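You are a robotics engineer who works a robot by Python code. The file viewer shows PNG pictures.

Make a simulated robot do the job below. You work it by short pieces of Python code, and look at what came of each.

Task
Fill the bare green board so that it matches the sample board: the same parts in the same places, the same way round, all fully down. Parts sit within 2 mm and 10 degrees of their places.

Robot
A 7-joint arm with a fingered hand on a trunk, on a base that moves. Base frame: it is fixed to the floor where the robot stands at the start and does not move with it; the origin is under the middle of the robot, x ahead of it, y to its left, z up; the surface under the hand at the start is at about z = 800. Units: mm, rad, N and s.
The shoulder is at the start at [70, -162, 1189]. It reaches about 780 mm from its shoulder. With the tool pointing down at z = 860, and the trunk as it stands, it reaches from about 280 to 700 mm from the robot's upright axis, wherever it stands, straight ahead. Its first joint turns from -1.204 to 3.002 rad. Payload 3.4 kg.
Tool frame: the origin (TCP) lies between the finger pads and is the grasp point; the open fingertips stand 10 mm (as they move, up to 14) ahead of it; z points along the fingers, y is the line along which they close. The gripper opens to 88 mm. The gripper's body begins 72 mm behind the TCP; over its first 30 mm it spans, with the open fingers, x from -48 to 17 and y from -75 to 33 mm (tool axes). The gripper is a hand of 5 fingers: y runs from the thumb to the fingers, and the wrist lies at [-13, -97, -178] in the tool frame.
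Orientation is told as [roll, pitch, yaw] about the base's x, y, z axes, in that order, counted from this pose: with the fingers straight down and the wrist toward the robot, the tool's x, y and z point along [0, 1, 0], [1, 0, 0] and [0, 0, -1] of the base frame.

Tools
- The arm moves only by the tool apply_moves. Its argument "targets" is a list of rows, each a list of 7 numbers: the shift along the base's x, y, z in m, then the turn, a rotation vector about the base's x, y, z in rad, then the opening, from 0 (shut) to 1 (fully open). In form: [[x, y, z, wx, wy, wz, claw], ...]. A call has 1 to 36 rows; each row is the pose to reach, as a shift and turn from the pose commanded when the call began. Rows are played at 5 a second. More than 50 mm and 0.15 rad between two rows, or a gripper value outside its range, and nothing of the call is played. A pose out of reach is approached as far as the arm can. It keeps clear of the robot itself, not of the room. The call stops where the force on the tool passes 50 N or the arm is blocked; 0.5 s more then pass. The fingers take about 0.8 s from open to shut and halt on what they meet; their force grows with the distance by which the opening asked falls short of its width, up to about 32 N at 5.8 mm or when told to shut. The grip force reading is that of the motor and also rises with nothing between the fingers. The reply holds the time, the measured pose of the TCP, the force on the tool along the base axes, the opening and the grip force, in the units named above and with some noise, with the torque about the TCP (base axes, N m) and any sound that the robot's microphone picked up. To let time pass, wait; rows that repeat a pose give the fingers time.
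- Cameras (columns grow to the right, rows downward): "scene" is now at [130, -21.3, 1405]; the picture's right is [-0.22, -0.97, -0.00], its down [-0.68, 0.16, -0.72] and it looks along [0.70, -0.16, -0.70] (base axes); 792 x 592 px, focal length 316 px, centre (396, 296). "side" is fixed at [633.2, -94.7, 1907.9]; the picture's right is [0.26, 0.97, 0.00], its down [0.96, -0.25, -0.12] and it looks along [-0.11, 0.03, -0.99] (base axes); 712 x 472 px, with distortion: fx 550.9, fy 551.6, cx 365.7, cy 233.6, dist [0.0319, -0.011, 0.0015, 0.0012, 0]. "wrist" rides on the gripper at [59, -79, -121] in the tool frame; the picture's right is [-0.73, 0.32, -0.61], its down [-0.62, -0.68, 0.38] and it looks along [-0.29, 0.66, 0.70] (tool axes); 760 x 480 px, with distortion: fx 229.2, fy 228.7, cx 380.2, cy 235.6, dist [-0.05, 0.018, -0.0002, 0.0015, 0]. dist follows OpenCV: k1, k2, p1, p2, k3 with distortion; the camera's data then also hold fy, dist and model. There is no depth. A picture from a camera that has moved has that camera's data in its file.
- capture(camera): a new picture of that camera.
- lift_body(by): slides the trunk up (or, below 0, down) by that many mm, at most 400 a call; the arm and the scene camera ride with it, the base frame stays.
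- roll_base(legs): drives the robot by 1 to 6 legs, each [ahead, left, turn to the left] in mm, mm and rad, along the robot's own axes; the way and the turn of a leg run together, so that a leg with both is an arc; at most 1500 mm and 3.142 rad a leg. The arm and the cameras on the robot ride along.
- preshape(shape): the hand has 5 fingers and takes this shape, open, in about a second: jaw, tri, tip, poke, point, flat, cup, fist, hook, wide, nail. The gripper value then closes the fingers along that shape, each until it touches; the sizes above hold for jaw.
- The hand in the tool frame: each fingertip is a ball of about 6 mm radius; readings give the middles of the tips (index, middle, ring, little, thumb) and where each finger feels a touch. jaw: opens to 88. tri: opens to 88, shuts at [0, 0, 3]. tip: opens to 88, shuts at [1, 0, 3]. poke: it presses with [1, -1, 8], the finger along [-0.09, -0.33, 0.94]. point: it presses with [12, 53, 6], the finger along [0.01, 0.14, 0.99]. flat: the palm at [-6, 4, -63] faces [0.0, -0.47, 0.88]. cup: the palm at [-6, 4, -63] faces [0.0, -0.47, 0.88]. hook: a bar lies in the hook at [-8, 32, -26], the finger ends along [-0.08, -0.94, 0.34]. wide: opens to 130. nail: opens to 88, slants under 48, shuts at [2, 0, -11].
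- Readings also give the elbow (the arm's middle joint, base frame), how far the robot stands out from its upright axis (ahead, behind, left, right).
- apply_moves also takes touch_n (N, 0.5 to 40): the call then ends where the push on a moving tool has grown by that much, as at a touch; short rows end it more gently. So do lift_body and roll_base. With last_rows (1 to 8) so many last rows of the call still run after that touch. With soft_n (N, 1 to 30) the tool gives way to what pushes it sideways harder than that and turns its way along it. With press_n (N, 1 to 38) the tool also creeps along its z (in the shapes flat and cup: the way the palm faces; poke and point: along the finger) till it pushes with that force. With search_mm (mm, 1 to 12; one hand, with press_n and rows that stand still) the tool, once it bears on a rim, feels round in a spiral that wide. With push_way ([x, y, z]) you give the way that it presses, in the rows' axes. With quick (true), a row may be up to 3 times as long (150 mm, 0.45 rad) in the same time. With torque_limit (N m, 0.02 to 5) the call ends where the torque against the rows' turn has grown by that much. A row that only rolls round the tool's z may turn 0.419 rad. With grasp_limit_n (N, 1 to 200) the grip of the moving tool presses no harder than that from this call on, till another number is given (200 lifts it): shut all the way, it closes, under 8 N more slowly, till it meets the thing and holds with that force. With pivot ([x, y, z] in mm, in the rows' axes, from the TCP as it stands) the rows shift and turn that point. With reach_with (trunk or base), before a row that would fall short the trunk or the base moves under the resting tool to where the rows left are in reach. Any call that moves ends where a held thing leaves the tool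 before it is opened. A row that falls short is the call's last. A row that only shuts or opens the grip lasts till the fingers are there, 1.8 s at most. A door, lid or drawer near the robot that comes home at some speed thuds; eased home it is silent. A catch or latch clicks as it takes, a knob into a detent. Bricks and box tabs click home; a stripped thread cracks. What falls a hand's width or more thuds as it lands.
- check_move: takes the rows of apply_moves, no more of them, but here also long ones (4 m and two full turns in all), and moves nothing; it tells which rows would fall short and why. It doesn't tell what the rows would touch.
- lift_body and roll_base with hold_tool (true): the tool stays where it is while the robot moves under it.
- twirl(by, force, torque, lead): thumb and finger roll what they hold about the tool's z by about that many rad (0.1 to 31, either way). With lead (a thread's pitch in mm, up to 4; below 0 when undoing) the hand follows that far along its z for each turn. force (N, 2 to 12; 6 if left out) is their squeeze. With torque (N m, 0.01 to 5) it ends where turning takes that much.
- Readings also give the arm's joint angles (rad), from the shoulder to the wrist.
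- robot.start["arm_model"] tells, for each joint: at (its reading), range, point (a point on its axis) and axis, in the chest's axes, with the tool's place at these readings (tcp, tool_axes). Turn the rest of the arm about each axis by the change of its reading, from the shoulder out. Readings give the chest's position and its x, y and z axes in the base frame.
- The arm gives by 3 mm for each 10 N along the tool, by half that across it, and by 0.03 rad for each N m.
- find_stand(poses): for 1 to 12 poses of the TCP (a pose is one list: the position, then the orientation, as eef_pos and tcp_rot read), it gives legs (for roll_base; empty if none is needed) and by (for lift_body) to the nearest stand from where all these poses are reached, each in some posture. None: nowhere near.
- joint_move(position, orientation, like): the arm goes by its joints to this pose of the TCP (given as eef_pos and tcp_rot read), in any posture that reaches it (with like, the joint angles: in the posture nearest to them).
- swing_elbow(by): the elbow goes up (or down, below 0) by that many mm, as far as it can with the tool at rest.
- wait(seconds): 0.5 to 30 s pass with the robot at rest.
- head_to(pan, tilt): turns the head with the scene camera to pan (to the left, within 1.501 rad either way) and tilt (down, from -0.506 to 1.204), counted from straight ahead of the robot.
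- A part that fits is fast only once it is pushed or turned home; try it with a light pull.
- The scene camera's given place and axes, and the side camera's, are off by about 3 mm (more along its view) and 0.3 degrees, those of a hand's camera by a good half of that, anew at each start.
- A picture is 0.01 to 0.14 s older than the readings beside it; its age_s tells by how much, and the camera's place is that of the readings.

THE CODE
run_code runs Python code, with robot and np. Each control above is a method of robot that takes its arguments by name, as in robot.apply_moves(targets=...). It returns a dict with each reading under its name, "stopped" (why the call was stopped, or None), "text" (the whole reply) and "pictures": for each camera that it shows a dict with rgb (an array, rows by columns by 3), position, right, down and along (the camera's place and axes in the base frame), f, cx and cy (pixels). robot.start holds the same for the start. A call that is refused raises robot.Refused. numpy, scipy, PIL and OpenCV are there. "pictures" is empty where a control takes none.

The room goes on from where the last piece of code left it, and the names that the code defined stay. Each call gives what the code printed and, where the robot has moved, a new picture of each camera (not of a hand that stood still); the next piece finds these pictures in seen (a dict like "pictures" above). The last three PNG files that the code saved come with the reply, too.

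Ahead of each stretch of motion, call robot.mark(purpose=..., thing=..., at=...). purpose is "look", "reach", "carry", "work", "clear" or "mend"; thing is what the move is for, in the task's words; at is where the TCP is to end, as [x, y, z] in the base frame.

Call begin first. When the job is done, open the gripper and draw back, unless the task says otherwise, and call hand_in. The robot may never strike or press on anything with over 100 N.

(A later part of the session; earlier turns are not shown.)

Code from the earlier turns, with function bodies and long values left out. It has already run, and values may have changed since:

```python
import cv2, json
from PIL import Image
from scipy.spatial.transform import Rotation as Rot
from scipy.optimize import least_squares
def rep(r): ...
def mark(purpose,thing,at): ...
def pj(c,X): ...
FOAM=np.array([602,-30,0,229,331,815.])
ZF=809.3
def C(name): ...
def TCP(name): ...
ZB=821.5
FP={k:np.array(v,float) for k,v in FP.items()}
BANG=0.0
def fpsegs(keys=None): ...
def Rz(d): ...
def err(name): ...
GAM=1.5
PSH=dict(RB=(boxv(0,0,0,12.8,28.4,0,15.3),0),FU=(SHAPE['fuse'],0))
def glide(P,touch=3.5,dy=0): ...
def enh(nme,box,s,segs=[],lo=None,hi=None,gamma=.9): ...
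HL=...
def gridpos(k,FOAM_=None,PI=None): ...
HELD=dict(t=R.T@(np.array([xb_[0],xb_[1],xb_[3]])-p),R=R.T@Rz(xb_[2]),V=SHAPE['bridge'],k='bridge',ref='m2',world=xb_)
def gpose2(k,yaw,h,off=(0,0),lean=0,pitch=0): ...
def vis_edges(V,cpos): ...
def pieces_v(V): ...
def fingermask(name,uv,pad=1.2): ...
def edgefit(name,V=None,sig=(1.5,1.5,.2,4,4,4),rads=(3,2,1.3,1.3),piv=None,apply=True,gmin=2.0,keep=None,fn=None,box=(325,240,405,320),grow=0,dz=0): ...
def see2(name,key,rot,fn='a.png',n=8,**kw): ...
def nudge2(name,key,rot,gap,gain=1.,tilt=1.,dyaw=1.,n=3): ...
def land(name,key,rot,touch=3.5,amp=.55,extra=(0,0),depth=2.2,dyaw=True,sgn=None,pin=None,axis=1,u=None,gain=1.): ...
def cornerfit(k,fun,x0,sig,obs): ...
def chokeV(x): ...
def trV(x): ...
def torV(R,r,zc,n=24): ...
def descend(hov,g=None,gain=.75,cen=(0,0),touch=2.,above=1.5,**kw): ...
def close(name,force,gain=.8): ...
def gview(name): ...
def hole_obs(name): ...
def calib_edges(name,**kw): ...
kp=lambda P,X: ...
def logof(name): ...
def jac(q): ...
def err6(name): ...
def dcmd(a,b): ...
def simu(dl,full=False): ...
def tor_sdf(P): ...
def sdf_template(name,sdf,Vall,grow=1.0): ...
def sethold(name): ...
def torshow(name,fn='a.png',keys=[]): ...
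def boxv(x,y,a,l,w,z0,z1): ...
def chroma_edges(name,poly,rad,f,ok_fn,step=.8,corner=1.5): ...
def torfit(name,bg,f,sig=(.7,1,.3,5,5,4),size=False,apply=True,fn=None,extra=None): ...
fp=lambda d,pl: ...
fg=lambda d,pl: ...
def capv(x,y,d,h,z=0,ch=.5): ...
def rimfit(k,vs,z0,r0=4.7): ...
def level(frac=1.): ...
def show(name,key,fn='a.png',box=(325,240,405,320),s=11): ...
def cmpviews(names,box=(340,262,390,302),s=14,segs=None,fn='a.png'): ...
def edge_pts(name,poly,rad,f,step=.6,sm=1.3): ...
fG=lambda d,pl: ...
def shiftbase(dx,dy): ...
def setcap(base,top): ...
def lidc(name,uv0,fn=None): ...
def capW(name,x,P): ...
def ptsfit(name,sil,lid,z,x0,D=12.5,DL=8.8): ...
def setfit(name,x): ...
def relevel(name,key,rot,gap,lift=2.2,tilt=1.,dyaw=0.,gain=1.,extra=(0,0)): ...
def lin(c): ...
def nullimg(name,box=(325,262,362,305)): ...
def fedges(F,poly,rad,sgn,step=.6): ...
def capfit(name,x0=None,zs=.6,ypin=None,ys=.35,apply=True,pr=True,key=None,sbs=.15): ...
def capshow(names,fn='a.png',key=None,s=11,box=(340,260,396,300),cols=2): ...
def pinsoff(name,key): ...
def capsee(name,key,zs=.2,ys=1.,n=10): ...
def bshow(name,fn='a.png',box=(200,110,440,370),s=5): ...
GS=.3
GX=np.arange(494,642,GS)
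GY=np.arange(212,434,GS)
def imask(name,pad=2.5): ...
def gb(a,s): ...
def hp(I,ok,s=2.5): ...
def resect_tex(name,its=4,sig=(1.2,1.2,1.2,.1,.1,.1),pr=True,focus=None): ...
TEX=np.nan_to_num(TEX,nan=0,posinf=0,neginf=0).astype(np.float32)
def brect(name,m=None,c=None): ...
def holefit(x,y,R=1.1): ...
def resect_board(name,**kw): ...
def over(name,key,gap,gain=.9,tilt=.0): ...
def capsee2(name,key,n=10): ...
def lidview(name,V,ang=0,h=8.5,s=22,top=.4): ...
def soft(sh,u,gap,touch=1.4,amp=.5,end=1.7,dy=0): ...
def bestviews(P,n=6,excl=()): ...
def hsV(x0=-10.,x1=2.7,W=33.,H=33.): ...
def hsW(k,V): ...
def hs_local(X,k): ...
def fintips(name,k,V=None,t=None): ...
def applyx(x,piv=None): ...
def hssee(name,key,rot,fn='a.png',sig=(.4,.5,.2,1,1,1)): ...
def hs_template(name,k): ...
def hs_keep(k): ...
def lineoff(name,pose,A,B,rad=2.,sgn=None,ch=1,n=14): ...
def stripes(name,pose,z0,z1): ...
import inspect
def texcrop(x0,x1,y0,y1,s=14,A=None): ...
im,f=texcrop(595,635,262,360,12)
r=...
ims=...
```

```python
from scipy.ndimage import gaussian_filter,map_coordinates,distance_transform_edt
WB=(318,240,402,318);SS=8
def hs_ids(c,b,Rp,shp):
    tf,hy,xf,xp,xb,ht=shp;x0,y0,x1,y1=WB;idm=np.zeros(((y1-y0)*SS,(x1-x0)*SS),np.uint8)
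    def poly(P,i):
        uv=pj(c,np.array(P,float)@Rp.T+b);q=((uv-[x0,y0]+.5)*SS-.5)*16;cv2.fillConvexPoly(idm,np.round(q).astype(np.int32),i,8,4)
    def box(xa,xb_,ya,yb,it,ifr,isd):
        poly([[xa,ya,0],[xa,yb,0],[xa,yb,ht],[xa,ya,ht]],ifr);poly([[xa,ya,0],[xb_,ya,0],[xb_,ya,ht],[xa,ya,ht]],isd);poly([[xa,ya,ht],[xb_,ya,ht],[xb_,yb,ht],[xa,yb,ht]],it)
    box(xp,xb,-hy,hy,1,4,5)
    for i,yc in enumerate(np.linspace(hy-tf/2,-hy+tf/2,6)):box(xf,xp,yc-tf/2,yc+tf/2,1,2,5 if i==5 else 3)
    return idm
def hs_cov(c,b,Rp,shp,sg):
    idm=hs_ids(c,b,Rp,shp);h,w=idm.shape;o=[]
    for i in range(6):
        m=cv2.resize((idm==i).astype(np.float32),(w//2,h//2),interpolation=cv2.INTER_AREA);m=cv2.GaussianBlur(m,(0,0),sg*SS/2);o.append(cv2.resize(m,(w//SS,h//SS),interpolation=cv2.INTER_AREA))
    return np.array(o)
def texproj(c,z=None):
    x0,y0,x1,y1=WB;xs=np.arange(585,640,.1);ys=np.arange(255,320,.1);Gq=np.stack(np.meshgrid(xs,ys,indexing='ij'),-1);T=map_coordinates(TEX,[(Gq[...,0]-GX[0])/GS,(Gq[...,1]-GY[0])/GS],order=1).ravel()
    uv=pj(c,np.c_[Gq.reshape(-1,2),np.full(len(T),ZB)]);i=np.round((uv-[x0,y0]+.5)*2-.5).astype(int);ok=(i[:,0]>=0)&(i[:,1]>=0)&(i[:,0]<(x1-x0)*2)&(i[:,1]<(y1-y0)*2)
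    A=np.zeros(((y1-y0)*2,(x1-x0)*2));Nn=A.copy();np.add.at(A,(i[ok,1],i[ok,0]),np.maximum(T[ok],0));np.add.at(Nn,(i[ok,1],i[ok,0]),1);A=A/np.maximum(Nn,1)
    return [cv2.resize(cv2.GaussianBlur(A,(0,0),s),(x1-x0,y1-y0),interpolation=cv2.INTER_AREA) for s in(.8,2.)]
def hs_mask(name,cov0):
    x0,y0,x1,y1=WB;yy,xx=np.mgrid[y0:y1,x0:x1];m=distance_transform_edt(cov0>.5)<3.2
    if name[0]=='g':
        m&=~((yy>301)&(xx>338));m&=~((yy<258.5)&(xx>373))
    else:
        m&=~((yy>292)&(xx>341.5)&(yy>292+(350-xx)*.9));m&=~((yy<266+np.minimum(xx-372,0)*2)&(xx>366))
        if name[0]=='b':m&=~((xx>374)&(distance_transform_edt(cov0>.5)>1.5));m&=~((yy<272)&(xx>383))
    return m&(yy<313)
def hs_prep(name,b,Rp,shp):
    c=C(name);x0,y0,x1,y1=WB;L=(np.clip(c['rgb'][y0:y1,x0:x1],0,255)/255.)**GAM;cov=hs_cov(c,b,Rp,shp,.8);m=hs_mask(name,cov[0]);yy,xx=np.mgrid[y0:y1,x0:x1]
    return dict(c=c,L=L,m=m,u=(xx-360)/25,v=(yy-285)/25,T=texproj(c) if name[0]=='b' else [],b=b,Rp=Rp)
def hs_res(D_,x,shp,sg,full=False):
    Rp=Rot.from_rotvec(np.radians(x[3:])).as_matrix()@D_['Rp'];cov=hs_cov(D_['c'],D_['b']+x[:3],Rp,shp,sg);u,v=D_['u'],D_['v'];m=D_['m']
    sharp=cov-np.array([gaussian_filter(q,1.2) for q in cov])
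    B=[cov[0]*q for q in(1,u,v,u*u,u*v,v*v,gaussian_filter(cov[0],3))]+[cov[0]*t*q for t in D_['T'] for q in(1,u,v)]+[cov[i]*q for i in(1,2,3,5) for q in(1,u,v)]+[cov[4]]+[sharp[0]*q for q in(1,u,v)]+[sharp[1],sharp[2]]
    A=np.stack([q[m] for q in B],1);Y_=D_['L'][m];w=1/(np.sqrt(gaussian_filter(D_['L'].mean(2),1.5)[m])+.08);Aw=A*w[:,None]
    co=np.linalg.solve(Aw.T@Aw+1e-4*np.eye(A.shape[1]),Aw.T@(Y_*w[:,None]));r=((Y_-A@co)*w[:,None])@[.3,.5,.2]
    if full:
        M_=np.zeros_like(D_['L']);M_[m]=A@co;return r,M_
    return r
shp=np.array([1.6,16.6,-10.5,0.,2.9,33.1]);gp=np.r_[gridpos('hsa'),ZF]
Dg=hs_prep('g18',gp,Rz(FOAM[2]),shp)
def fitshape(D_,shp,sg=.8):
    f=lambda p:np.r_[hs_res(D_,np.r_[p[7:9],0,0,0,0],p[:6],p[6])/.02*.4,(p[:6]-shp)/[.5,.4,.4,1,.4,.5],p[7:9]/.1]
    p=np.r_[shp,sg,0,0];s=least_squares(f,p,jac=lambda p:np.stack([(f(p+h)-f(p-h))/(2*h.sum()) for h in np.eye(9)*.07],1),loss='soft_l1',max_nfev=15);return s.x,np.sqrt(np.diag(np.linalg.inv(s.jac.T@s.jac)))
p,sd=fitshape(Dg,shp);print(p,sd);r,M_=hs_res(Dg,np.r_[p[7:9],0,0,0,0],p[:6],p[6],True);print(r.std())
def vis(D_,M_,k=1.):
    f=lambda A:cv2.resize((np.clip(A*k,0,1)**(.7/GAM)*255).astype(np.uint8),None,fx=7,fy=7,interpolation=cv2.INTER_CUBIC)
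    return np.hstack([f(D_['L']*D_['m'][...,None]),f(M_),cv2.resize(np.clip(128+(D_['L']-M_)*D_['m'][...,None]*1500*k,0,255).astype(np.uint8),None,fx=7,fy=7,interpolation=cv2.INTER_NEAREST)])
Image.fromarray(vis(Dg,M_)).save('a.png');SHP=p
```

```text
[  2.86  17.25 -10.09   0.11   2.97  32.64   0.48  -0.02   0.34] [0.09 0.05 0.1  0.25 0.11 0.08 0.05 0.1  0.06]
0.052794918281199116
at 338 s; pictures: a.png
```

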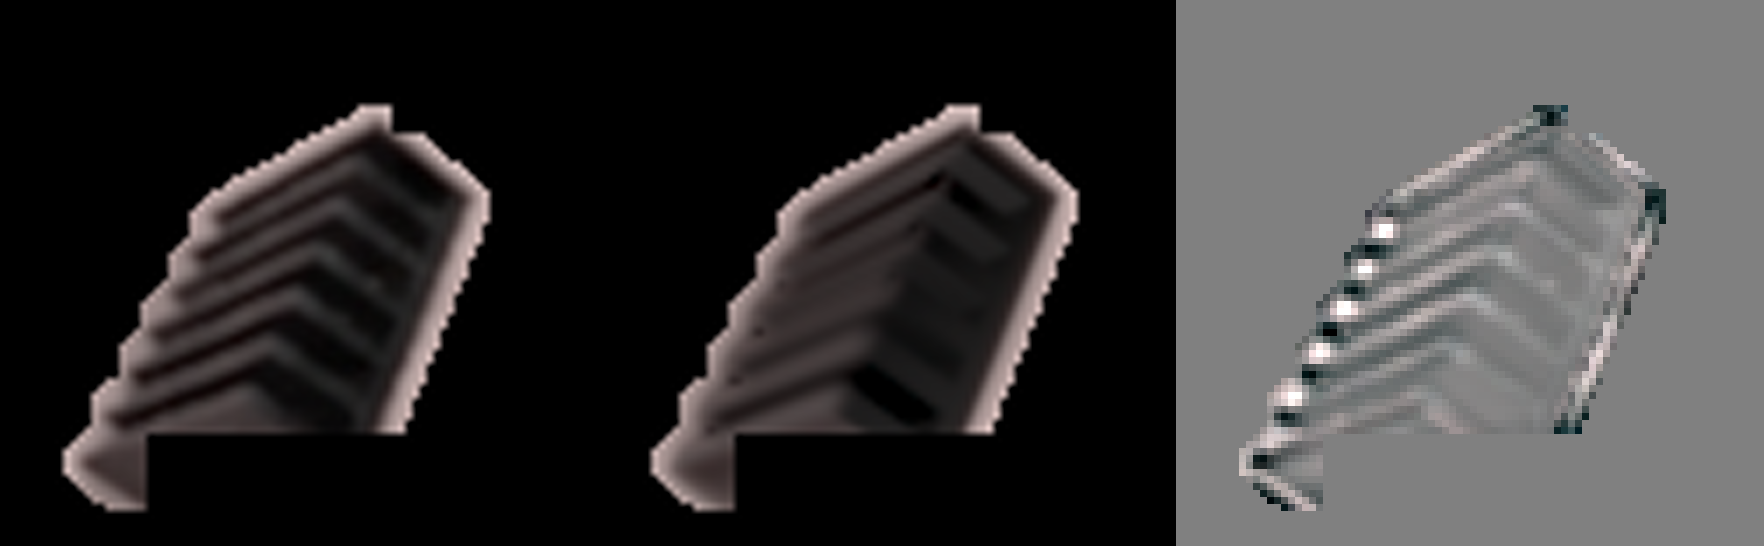

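```python
src=inspect.getsource(hs_ids).replace('-hy+tf/2,6)','-hy+tf/2,7)').replace('i==5','i==6');exec(src)
shp=np.array([1.5,16.6,-10.5,0.,2.9,33.1]);Dg=hs_prep('g18',gp,Rz(FOAM[2]),shp)
p,sd=fitshape(Dg,shp);print(p,sd);r,M_=hs_res(Dg,np.r_[p[7:9],0,0,0,0],p[:6],p[6],True);print(r.std());SHP=p
ims=[vis(Dg,M_)]
def fitpose(D_,sig=(1,1,.1,1,1,1),x0=None,s0=.02):
    f=lambda x:np.r_[hs_res(D_,x,SHP[:6],SHP[6])/s0*.4,x/np.array(sig)]
    s=least_squares(f,np.zeros(6) if x0 is None else x0,jac=lambda p:np.stack([(f(p+h)-f(p-h))/(2*h.sum()) for h in np.diag([.08,.08,.08,.2,.2,.3])],1),loss='soft_l1',max_nfev=15);return s.x,np.sqrt(np.diag(np.linalg.inv(s.jac.T@s.jac)))
def poseV(V):
    V0=HELD['V'];a,b_=V0-V0.mean(0),np.array(V)-np.mean(V,0);Rm=Rot.align_vectors(b_,a)[0].as_matrix();return np.mean(V,0)-Rm@V0.mean(0),Rm
for n in('b85','b86','b88','b89'):
    b,Rp=poseV(C(n)['held']);D_=hs_prep(n,b,Rp,SHP[:6]);x,sd=fitpose(D_,sig=(1,1,.25,1,1,1));r,M_=hs_res(D_,x,SHP[:6],SHP[6],True)
    R2=Rot.from_rotvec(np.radians(x[3:])).as_matrix()@Rp;b2=b+x[:3];print(n,'d',x,'sd',sd,'res',r.std().round(3),'pins',(b2+R2@[0,0,-3.5])[:2]-FP['HS2'][:2],'gap',(b2[2]-ZB).round(2),'rot',np.degrees(Rot.from_matrix(R2@Rz(BANG).T).as_rotvec()))
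    if n in('b88','b89'):ims.append(vis(D_,M_,2))
Image.fromarray(np.vstack(ims)).save('a.png')
```

```text
[  1.36  16.77 -11.    -0.2    2.55  34.     0.76  -0.07   0.09] [0.06 0.04 0.12 0.3  0.12 0.06 0.04 0.11 0.03]
0.026435118447387686
b85 d [-0.55 -0.82  0.32 -0.8   0.43 -0.22] sd [0.11 0.13 0.17 0.15 0.19 0.18] res 0.022 pins [-1.11 -0.08] gap 6.93 rot [-1.    1.59 -1.41]
b86 d [-0.59 -0.65  0.18 -0.75  0.67  0.13] sd [0.09 0.13 0.12 0.13 0.17 0.16] res 0.019 pins [-1.08 -0.82] gap 5.7 rot [-0.27  0.41 -0.15]
b88 d [-0.58 -0.74  0.03 -0.89  0.81 -0.06] sd [0.07 0.09 0.14 0.12 0.16 0.15] res 0.022 pins [-0.42 -0.98] gap 3.89 rot [-0.49 -0.57 -0.34]
b89 d [-0.24 -0.62  0.04 -0.78  0.11 -0.03] sd [0.08 0.11 0.13 0.14 0.16 0.17] res 0.019 pins [ 0.55 -0.66] gap 3.69 rot [-0.29 -2.74  0.15]
at 338 s; pictures: a.png
```

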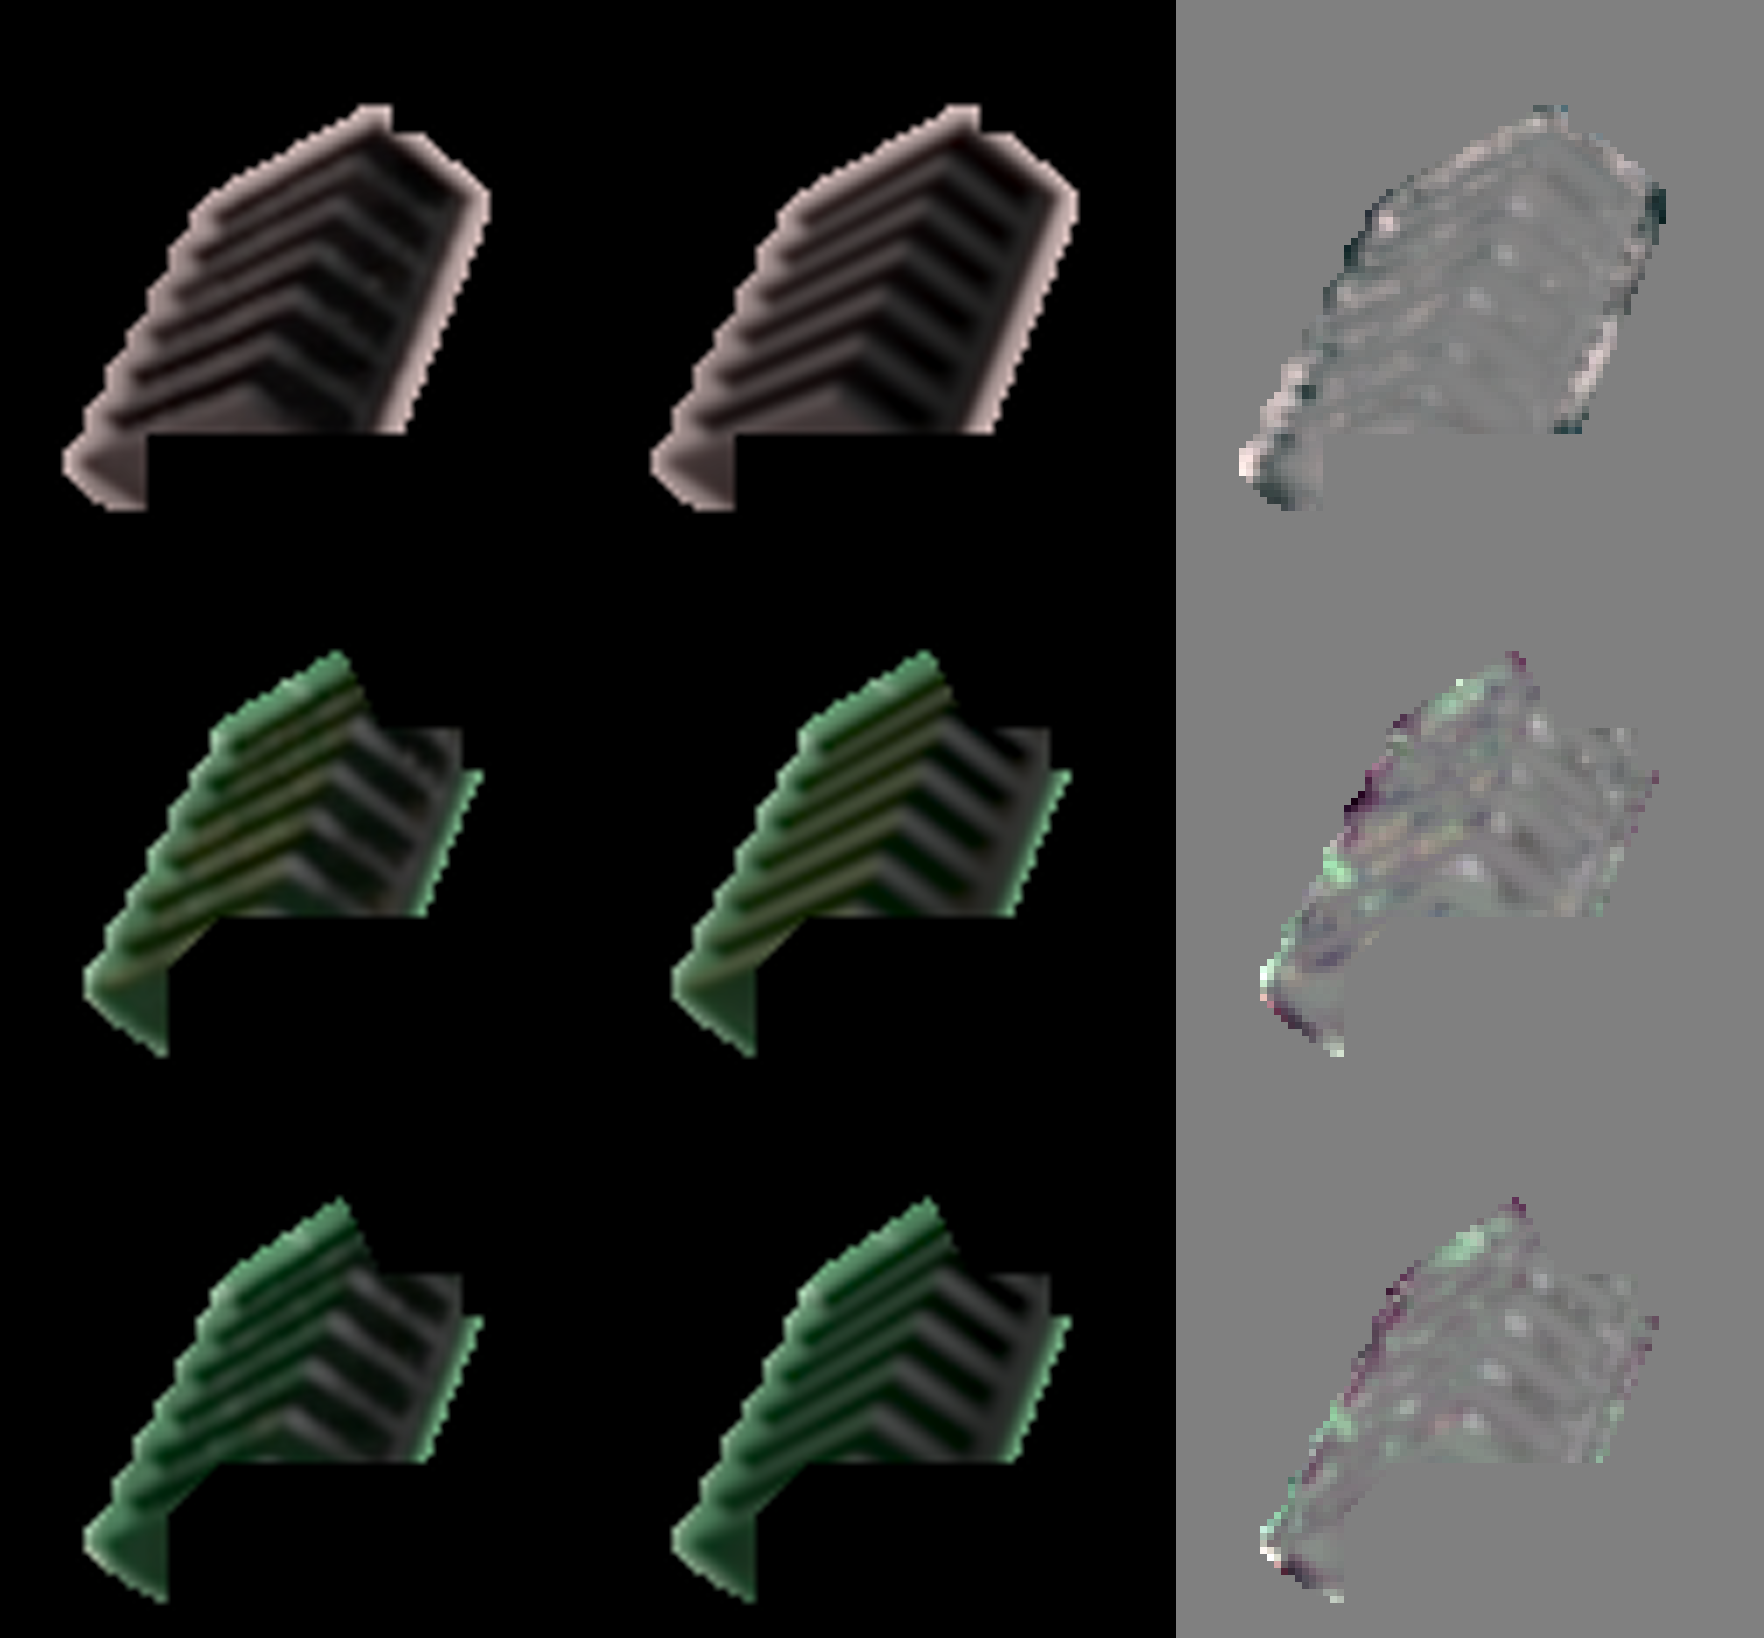

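```python
def hsfit(name,fn='b.png',sigz=.25):
    b,Rp=poseV(C(name)['held']);D_=hs_prep(name,b,Rp,SHP[:6]);x,sd=fitpose(D_,sig=(1,1,sigz,1,1,1),x0=np.array([-.4,-.6,0,-.7,.3,0]));r,M_=hs_res(D_,x,SHP[:6],SHP[6],True)
    R2=Rot.from_rotvec(np.radians(x[3:])).as_matrix()@Rp;b2=b+x[:3];p,R=TCP(name);HELD['t']=R.T@(b2-p);HELD['R']=R.T@R2
    print(name,'d',x,'res',r.std().round(3),'pins',(b2+R2@[0,0,-3.5])[:2]-FP['HS2'][:2],'gap',(b2[2]-ZB).round(2),'rot',np.degrees(Rot.from_matrix(R2@Rz(BANG).T).as_rotvec()))
    if fn:Image.fromarray(vis(D_,M_,2)).save(fn)
hsfit('b89',None)
print('arm err now',err('b89'))
r=relevel('b89','HS2',0,5.2,lift=1.6,extra=(-.1,.1))
hssee('b90','HS2',0);hsfit('b90')
```

```text
b89 d [-0.35 -0.73  0.06 -0.87  0.29 -0.16] res 0.019 pins [ 0.42 -0.77] gap 3.71 rot [-0.38 -2.55  0.02]
arm err now [-3.5   0.66 -0.23 -0.14]
shift [1.08 0.63 1.72] turn [ 0.38  2.55 -0.  ]
t 339.2 stop None eef [609.58 288.54 862.1 ] F [-0.75 -0.35  0.  ] M [0.02, 0.0, 0.03] open 29.5 gf 10.1 tips [1.2, 19.9, 3.5] [-0.6, -21.1, 2.0] q [0.077, 0.787, -0.572, 1.799, -2.012, 0.899, 2.473] cz 1325.8
   > touch: [[0.8, 15.7, 3.2], -, -, -, [0.0, -17.9, 2.5]]
   > joints allow a turn about the tool's z of: [0.698, -4.712]
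b90 tcp [608.65 288.06 861.51] [ 3.04 -0.27 90.15] cmd [612.08 286.15 862.38] 90.25430315392447
b90 tex d [ 0.71 -0.04  0.46  0.09  0.04  0.03] n 10585 last step 0.01 tcp [609.35 288.39 861.49]
b90 track [-0.25 -0.35 -0.1  -0.21 -1.04 -0.88] sd [0.07 0.1  0.15 0.17 0.18 0.13] res 0.051 base shift [-0.75 -0.16 -0.19]
b90 base off [0.21 2.37 4.23] turn needed (deg) [-0.87 -1.74 -0.66]
arm err [-2.73  2.24 -0.9  -0.12]
pins (array([0.11, 2.42]), np.float64(4.227746720239338))
b90 d [-0.41 -0.56  0.07 -0.63  0.27  0.16] res 0.017 pins [-0.32  1.83] gap 4.3 rot [0.24 2.02 0.81]
at 339 s; pictures: scene, wrist, side, a.png, b.png
```

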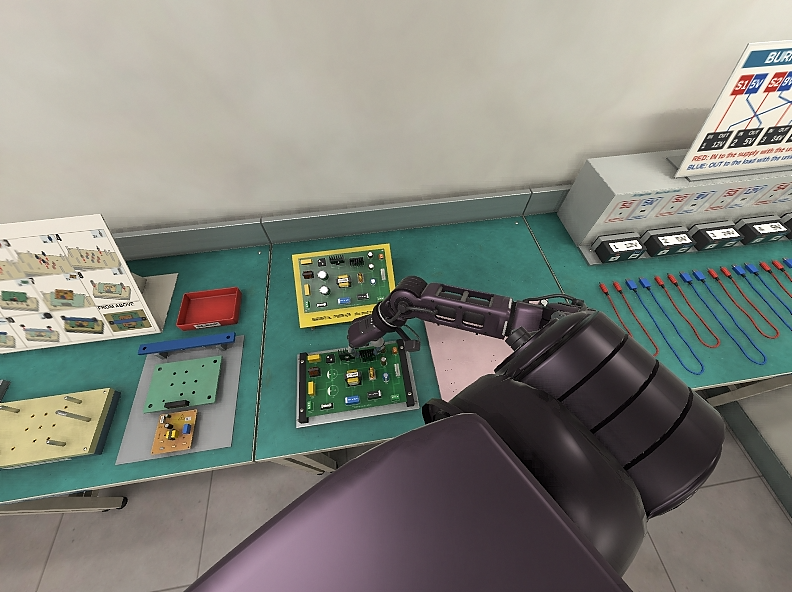

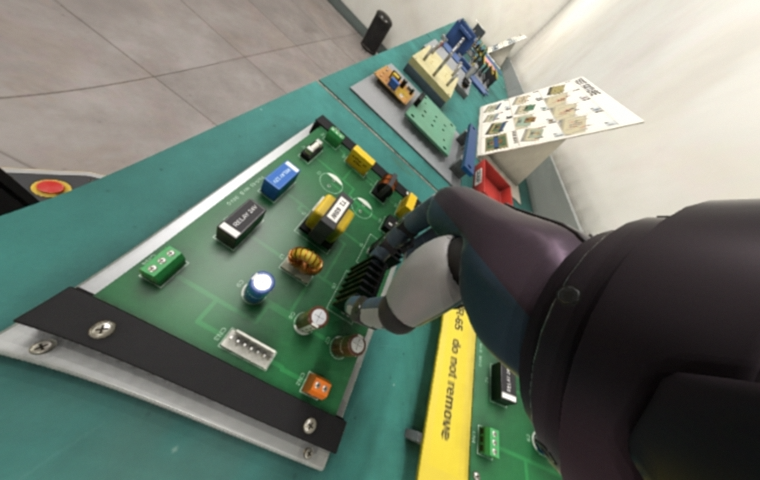

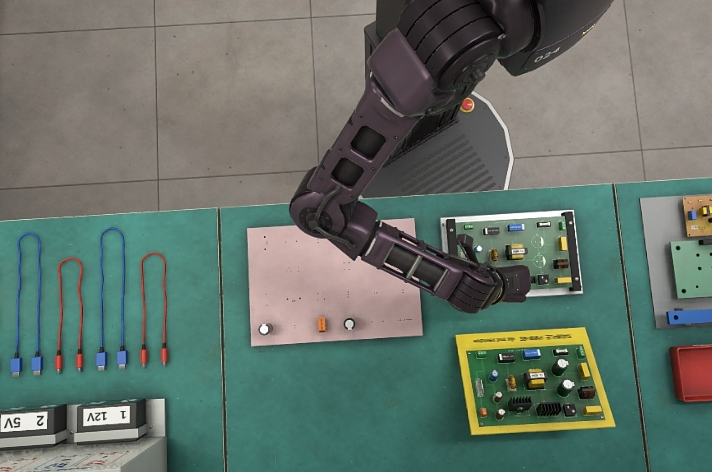

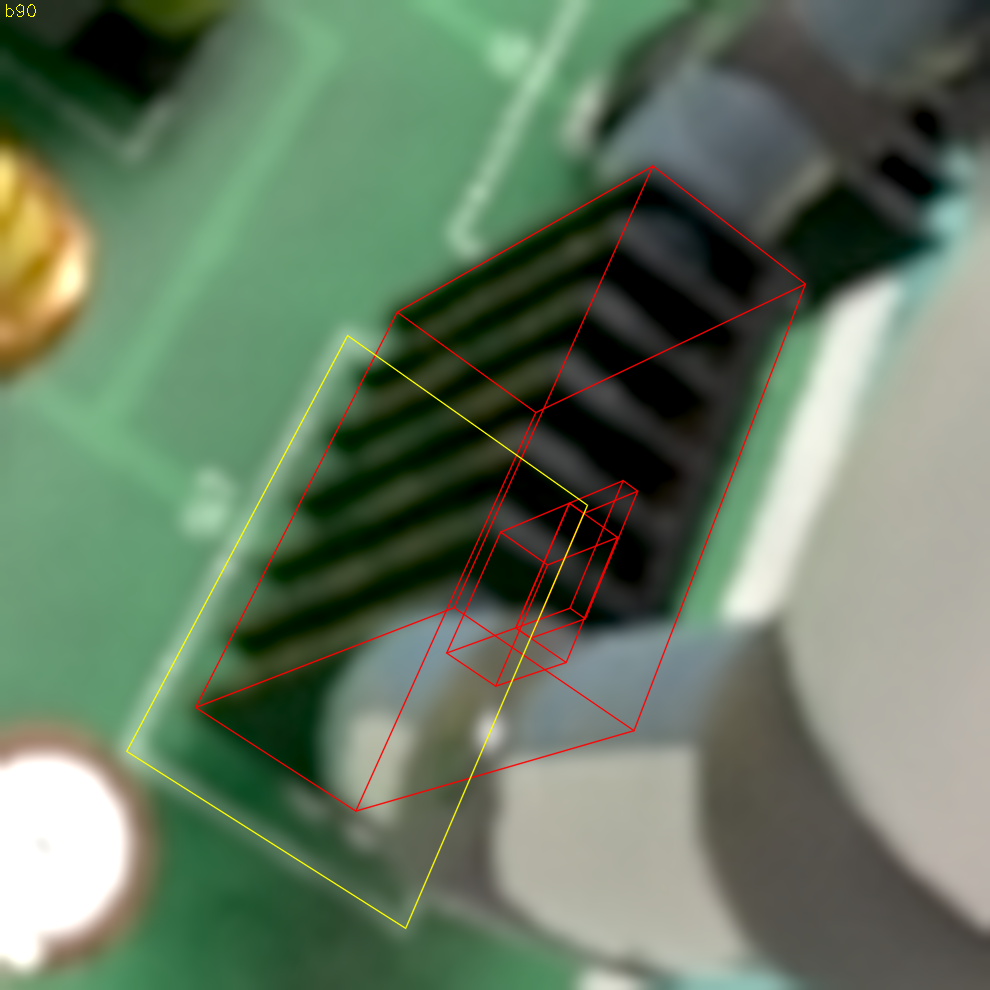

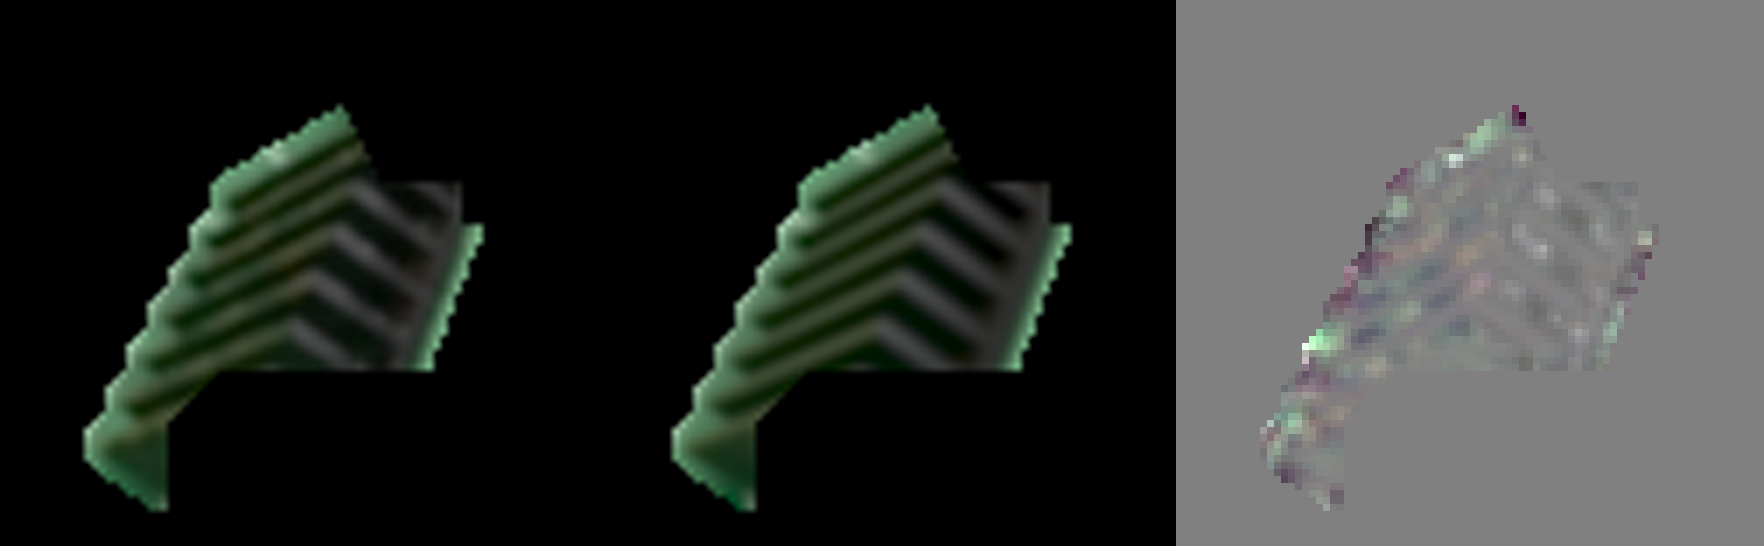

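```python
r=glide([[.1,-.7,.35],[.2,-1.4,.35]],2.5,dy=-.6)
hssee('b91','HS2',0);hsfit('b91')
```

```text
t 340.1 stop None eef [609.23 286.73 862.3 ] F [-0.61 -0.53  0.5 ] M [-0.01, 0.02, 0.0] open 29.9 gf 9.5 tips [1.2, 19.9, 3.5] [0.8, -20.2, 2.0] q [0.07, 0.791, -0.567, 1.801, -2.012, 0.894, 2.478] cz 1325.8
   > touch: [[0.7, 17.2, 2.4], -, -, -, [0.8, -17.7, 1.1]]
   > joints allow a turn about the tool's z of: [0.698, -4.712]
b91 tcp [609.25 286.35 860.69] [ 3.03 -0.24 89.68] cmd [612.28 284.75 862.73] 89.65430315392447
b91 tex d [ 1.57 -0.13 -0.51  0.04 -0.05 -0.03] n 10457 last step 0.01 tcp [610.38 286.54 862.02]
b91 track [-0.28 -0.32 -0.09 -0.34 -0.71 -1.1 ] sd [0.07 0.1  0.15 0.17 0.17 0.13] res 0.051 base shift [-0.63 -0.06 -0.16]
b91 base off [1.13 0.64 4.74] turn needed (deg) [-1.1  -2.05 -0.37]
arm err [-1.9   1.8  -0.71 -0.04]
pins (array([1.  , 0.71]), np.float64(4.737031394177961))
b91 d [-0.55 -0.6   0.05 -0.73  0.55  0.22] res 0.02 pins [0.42 0.06] gap 4.78 rot [0.37 2.6  0.57]
at 340 s; pictures: scene, wrist, side, a.png, b.png
```

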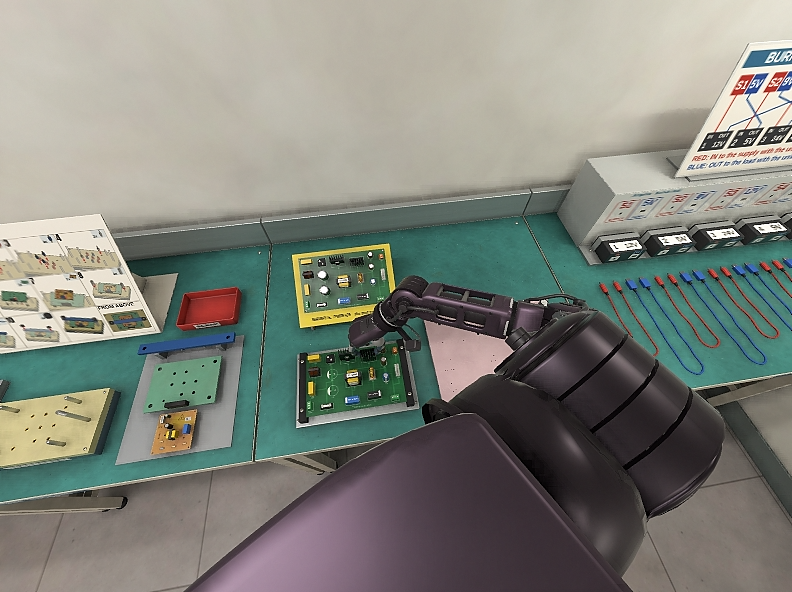

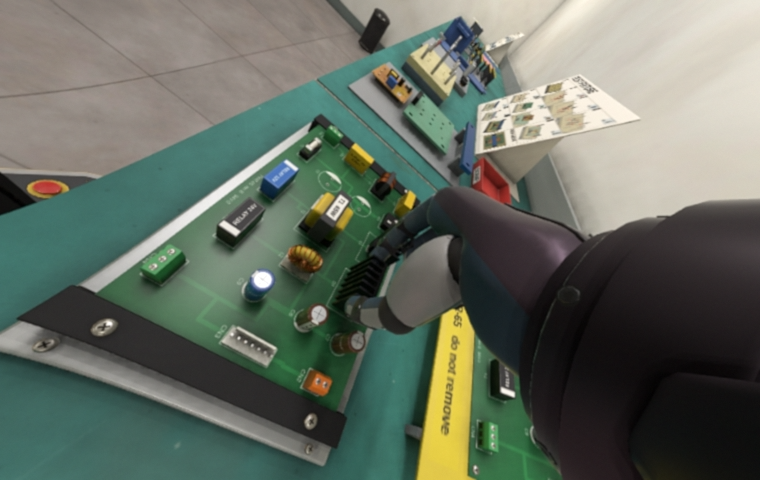

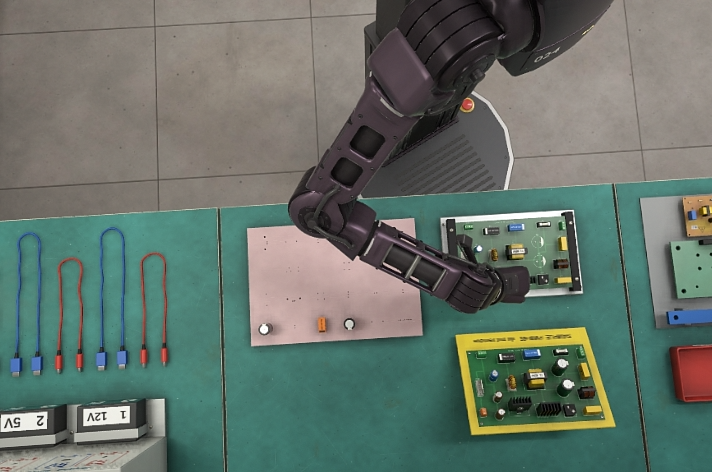

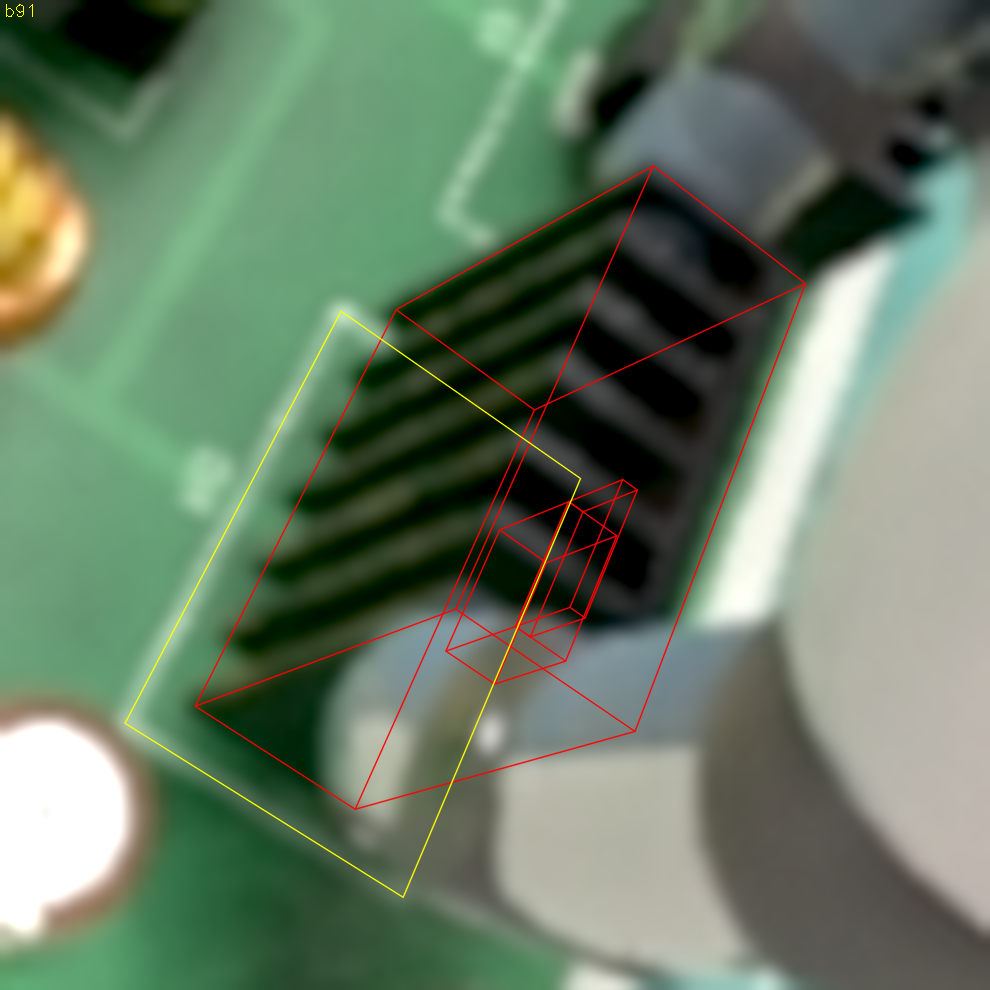

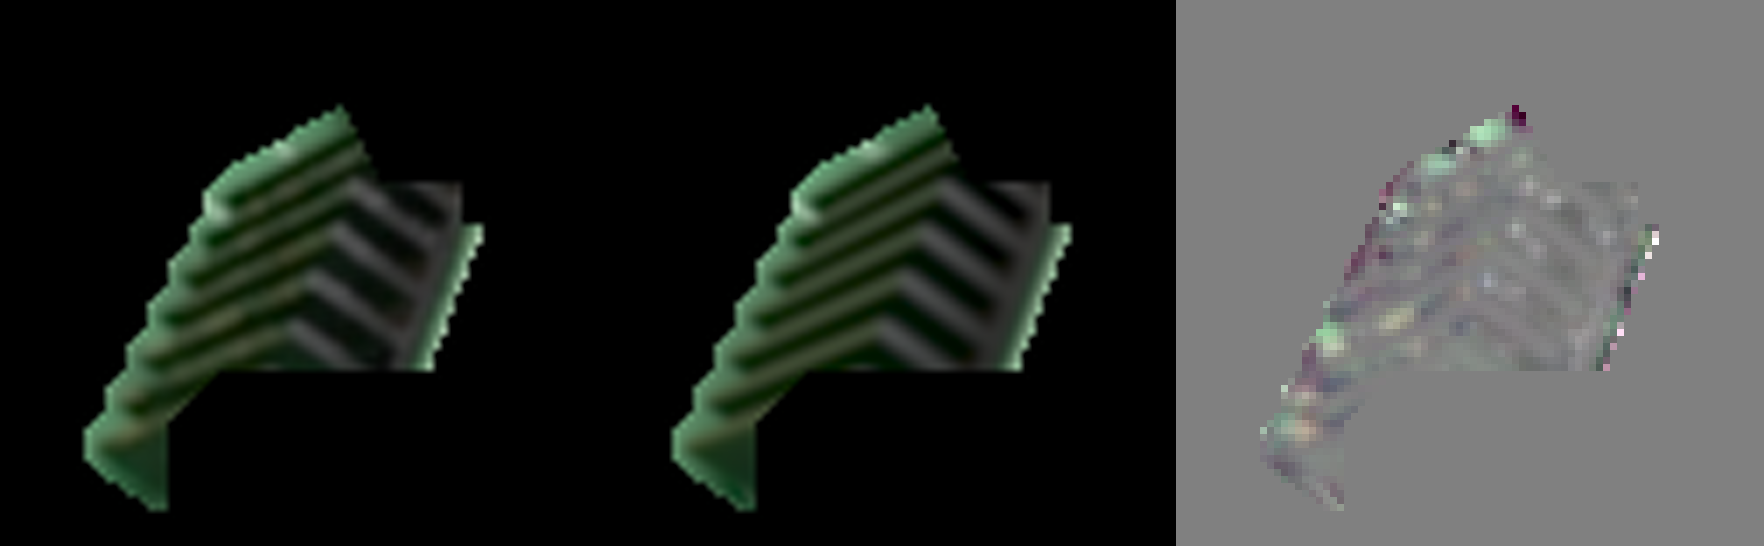

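```python
mark('carry','heat sink',(*FP['HS2'][:2],857))
r=glide([[-.4,0,-.2],[-.55,0,-.6],[-.65,0,-1.0],[-.8,0,-1.5],[-.9,0,-2.2],[-.9,0,-3.1],[-.9,0,-4.1],[-.9,0,-5.1],[-.9,0,-6.0],[-.9,0,-7.0]],2.8)
hssee('b92','HS2',0);hsfit('b92')
```

```text
t 342.5 stop None eef [608.68 286.42 857.6 ] F [-0.51  0.    2.3 ] M [-0.04, -0.01, 0.0] open 30.0 gf 10.5 tips [1.2, 19.9, 3.5] [0.8, -20.2, 2.0] q [0.066, 0.782, -0.571, 1.785, -2.012, 0.885, 2.464] cz 1325.8
   > touch: [[0.7, 17.1, 3.1], -, -, -, [1.2, -16.6, 2.2]]
   > joints allow a turn about the tool's z of: [0.698, -4.712]
b92 tcp [607.88 287.32 857.42] [ 3.04 -0.27 89.64] cmd [611.38 284.75 855.73] 89.65430315392447
b92 tex d [ 0.25  1.09  0.38  0.05 -0.04  0.02] n 10264 last step 0.01 tcp [608.98 286.84 856.87]
b92 track [-0.08  0.04 -0.09 -0.04 -2.46 -0.14] sd [0.08 0.11 0.17 0.21 0.21 0.15] res 0.068 base shift [-1.29  0.08 -0.33]
b92 base off [ 0.42  1.08 -0.27] turn needed (deg) [-0.79 -0.28  0.59]
arm err [-2.4   2.09  1.14 -0.04]
pins (array([0.4 , 1.12]), np.float64(-0.2736856271982333))
b92 d [-0.2  -0.67  0.35 -0.63 -0.24  0.14] res 0.027 pins [0.22 0.41] gap 0.07 rot [ 0.16  0.03 -0.45]
at 343 s; pictures: scene, wrist, side, a.png, b.png
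```

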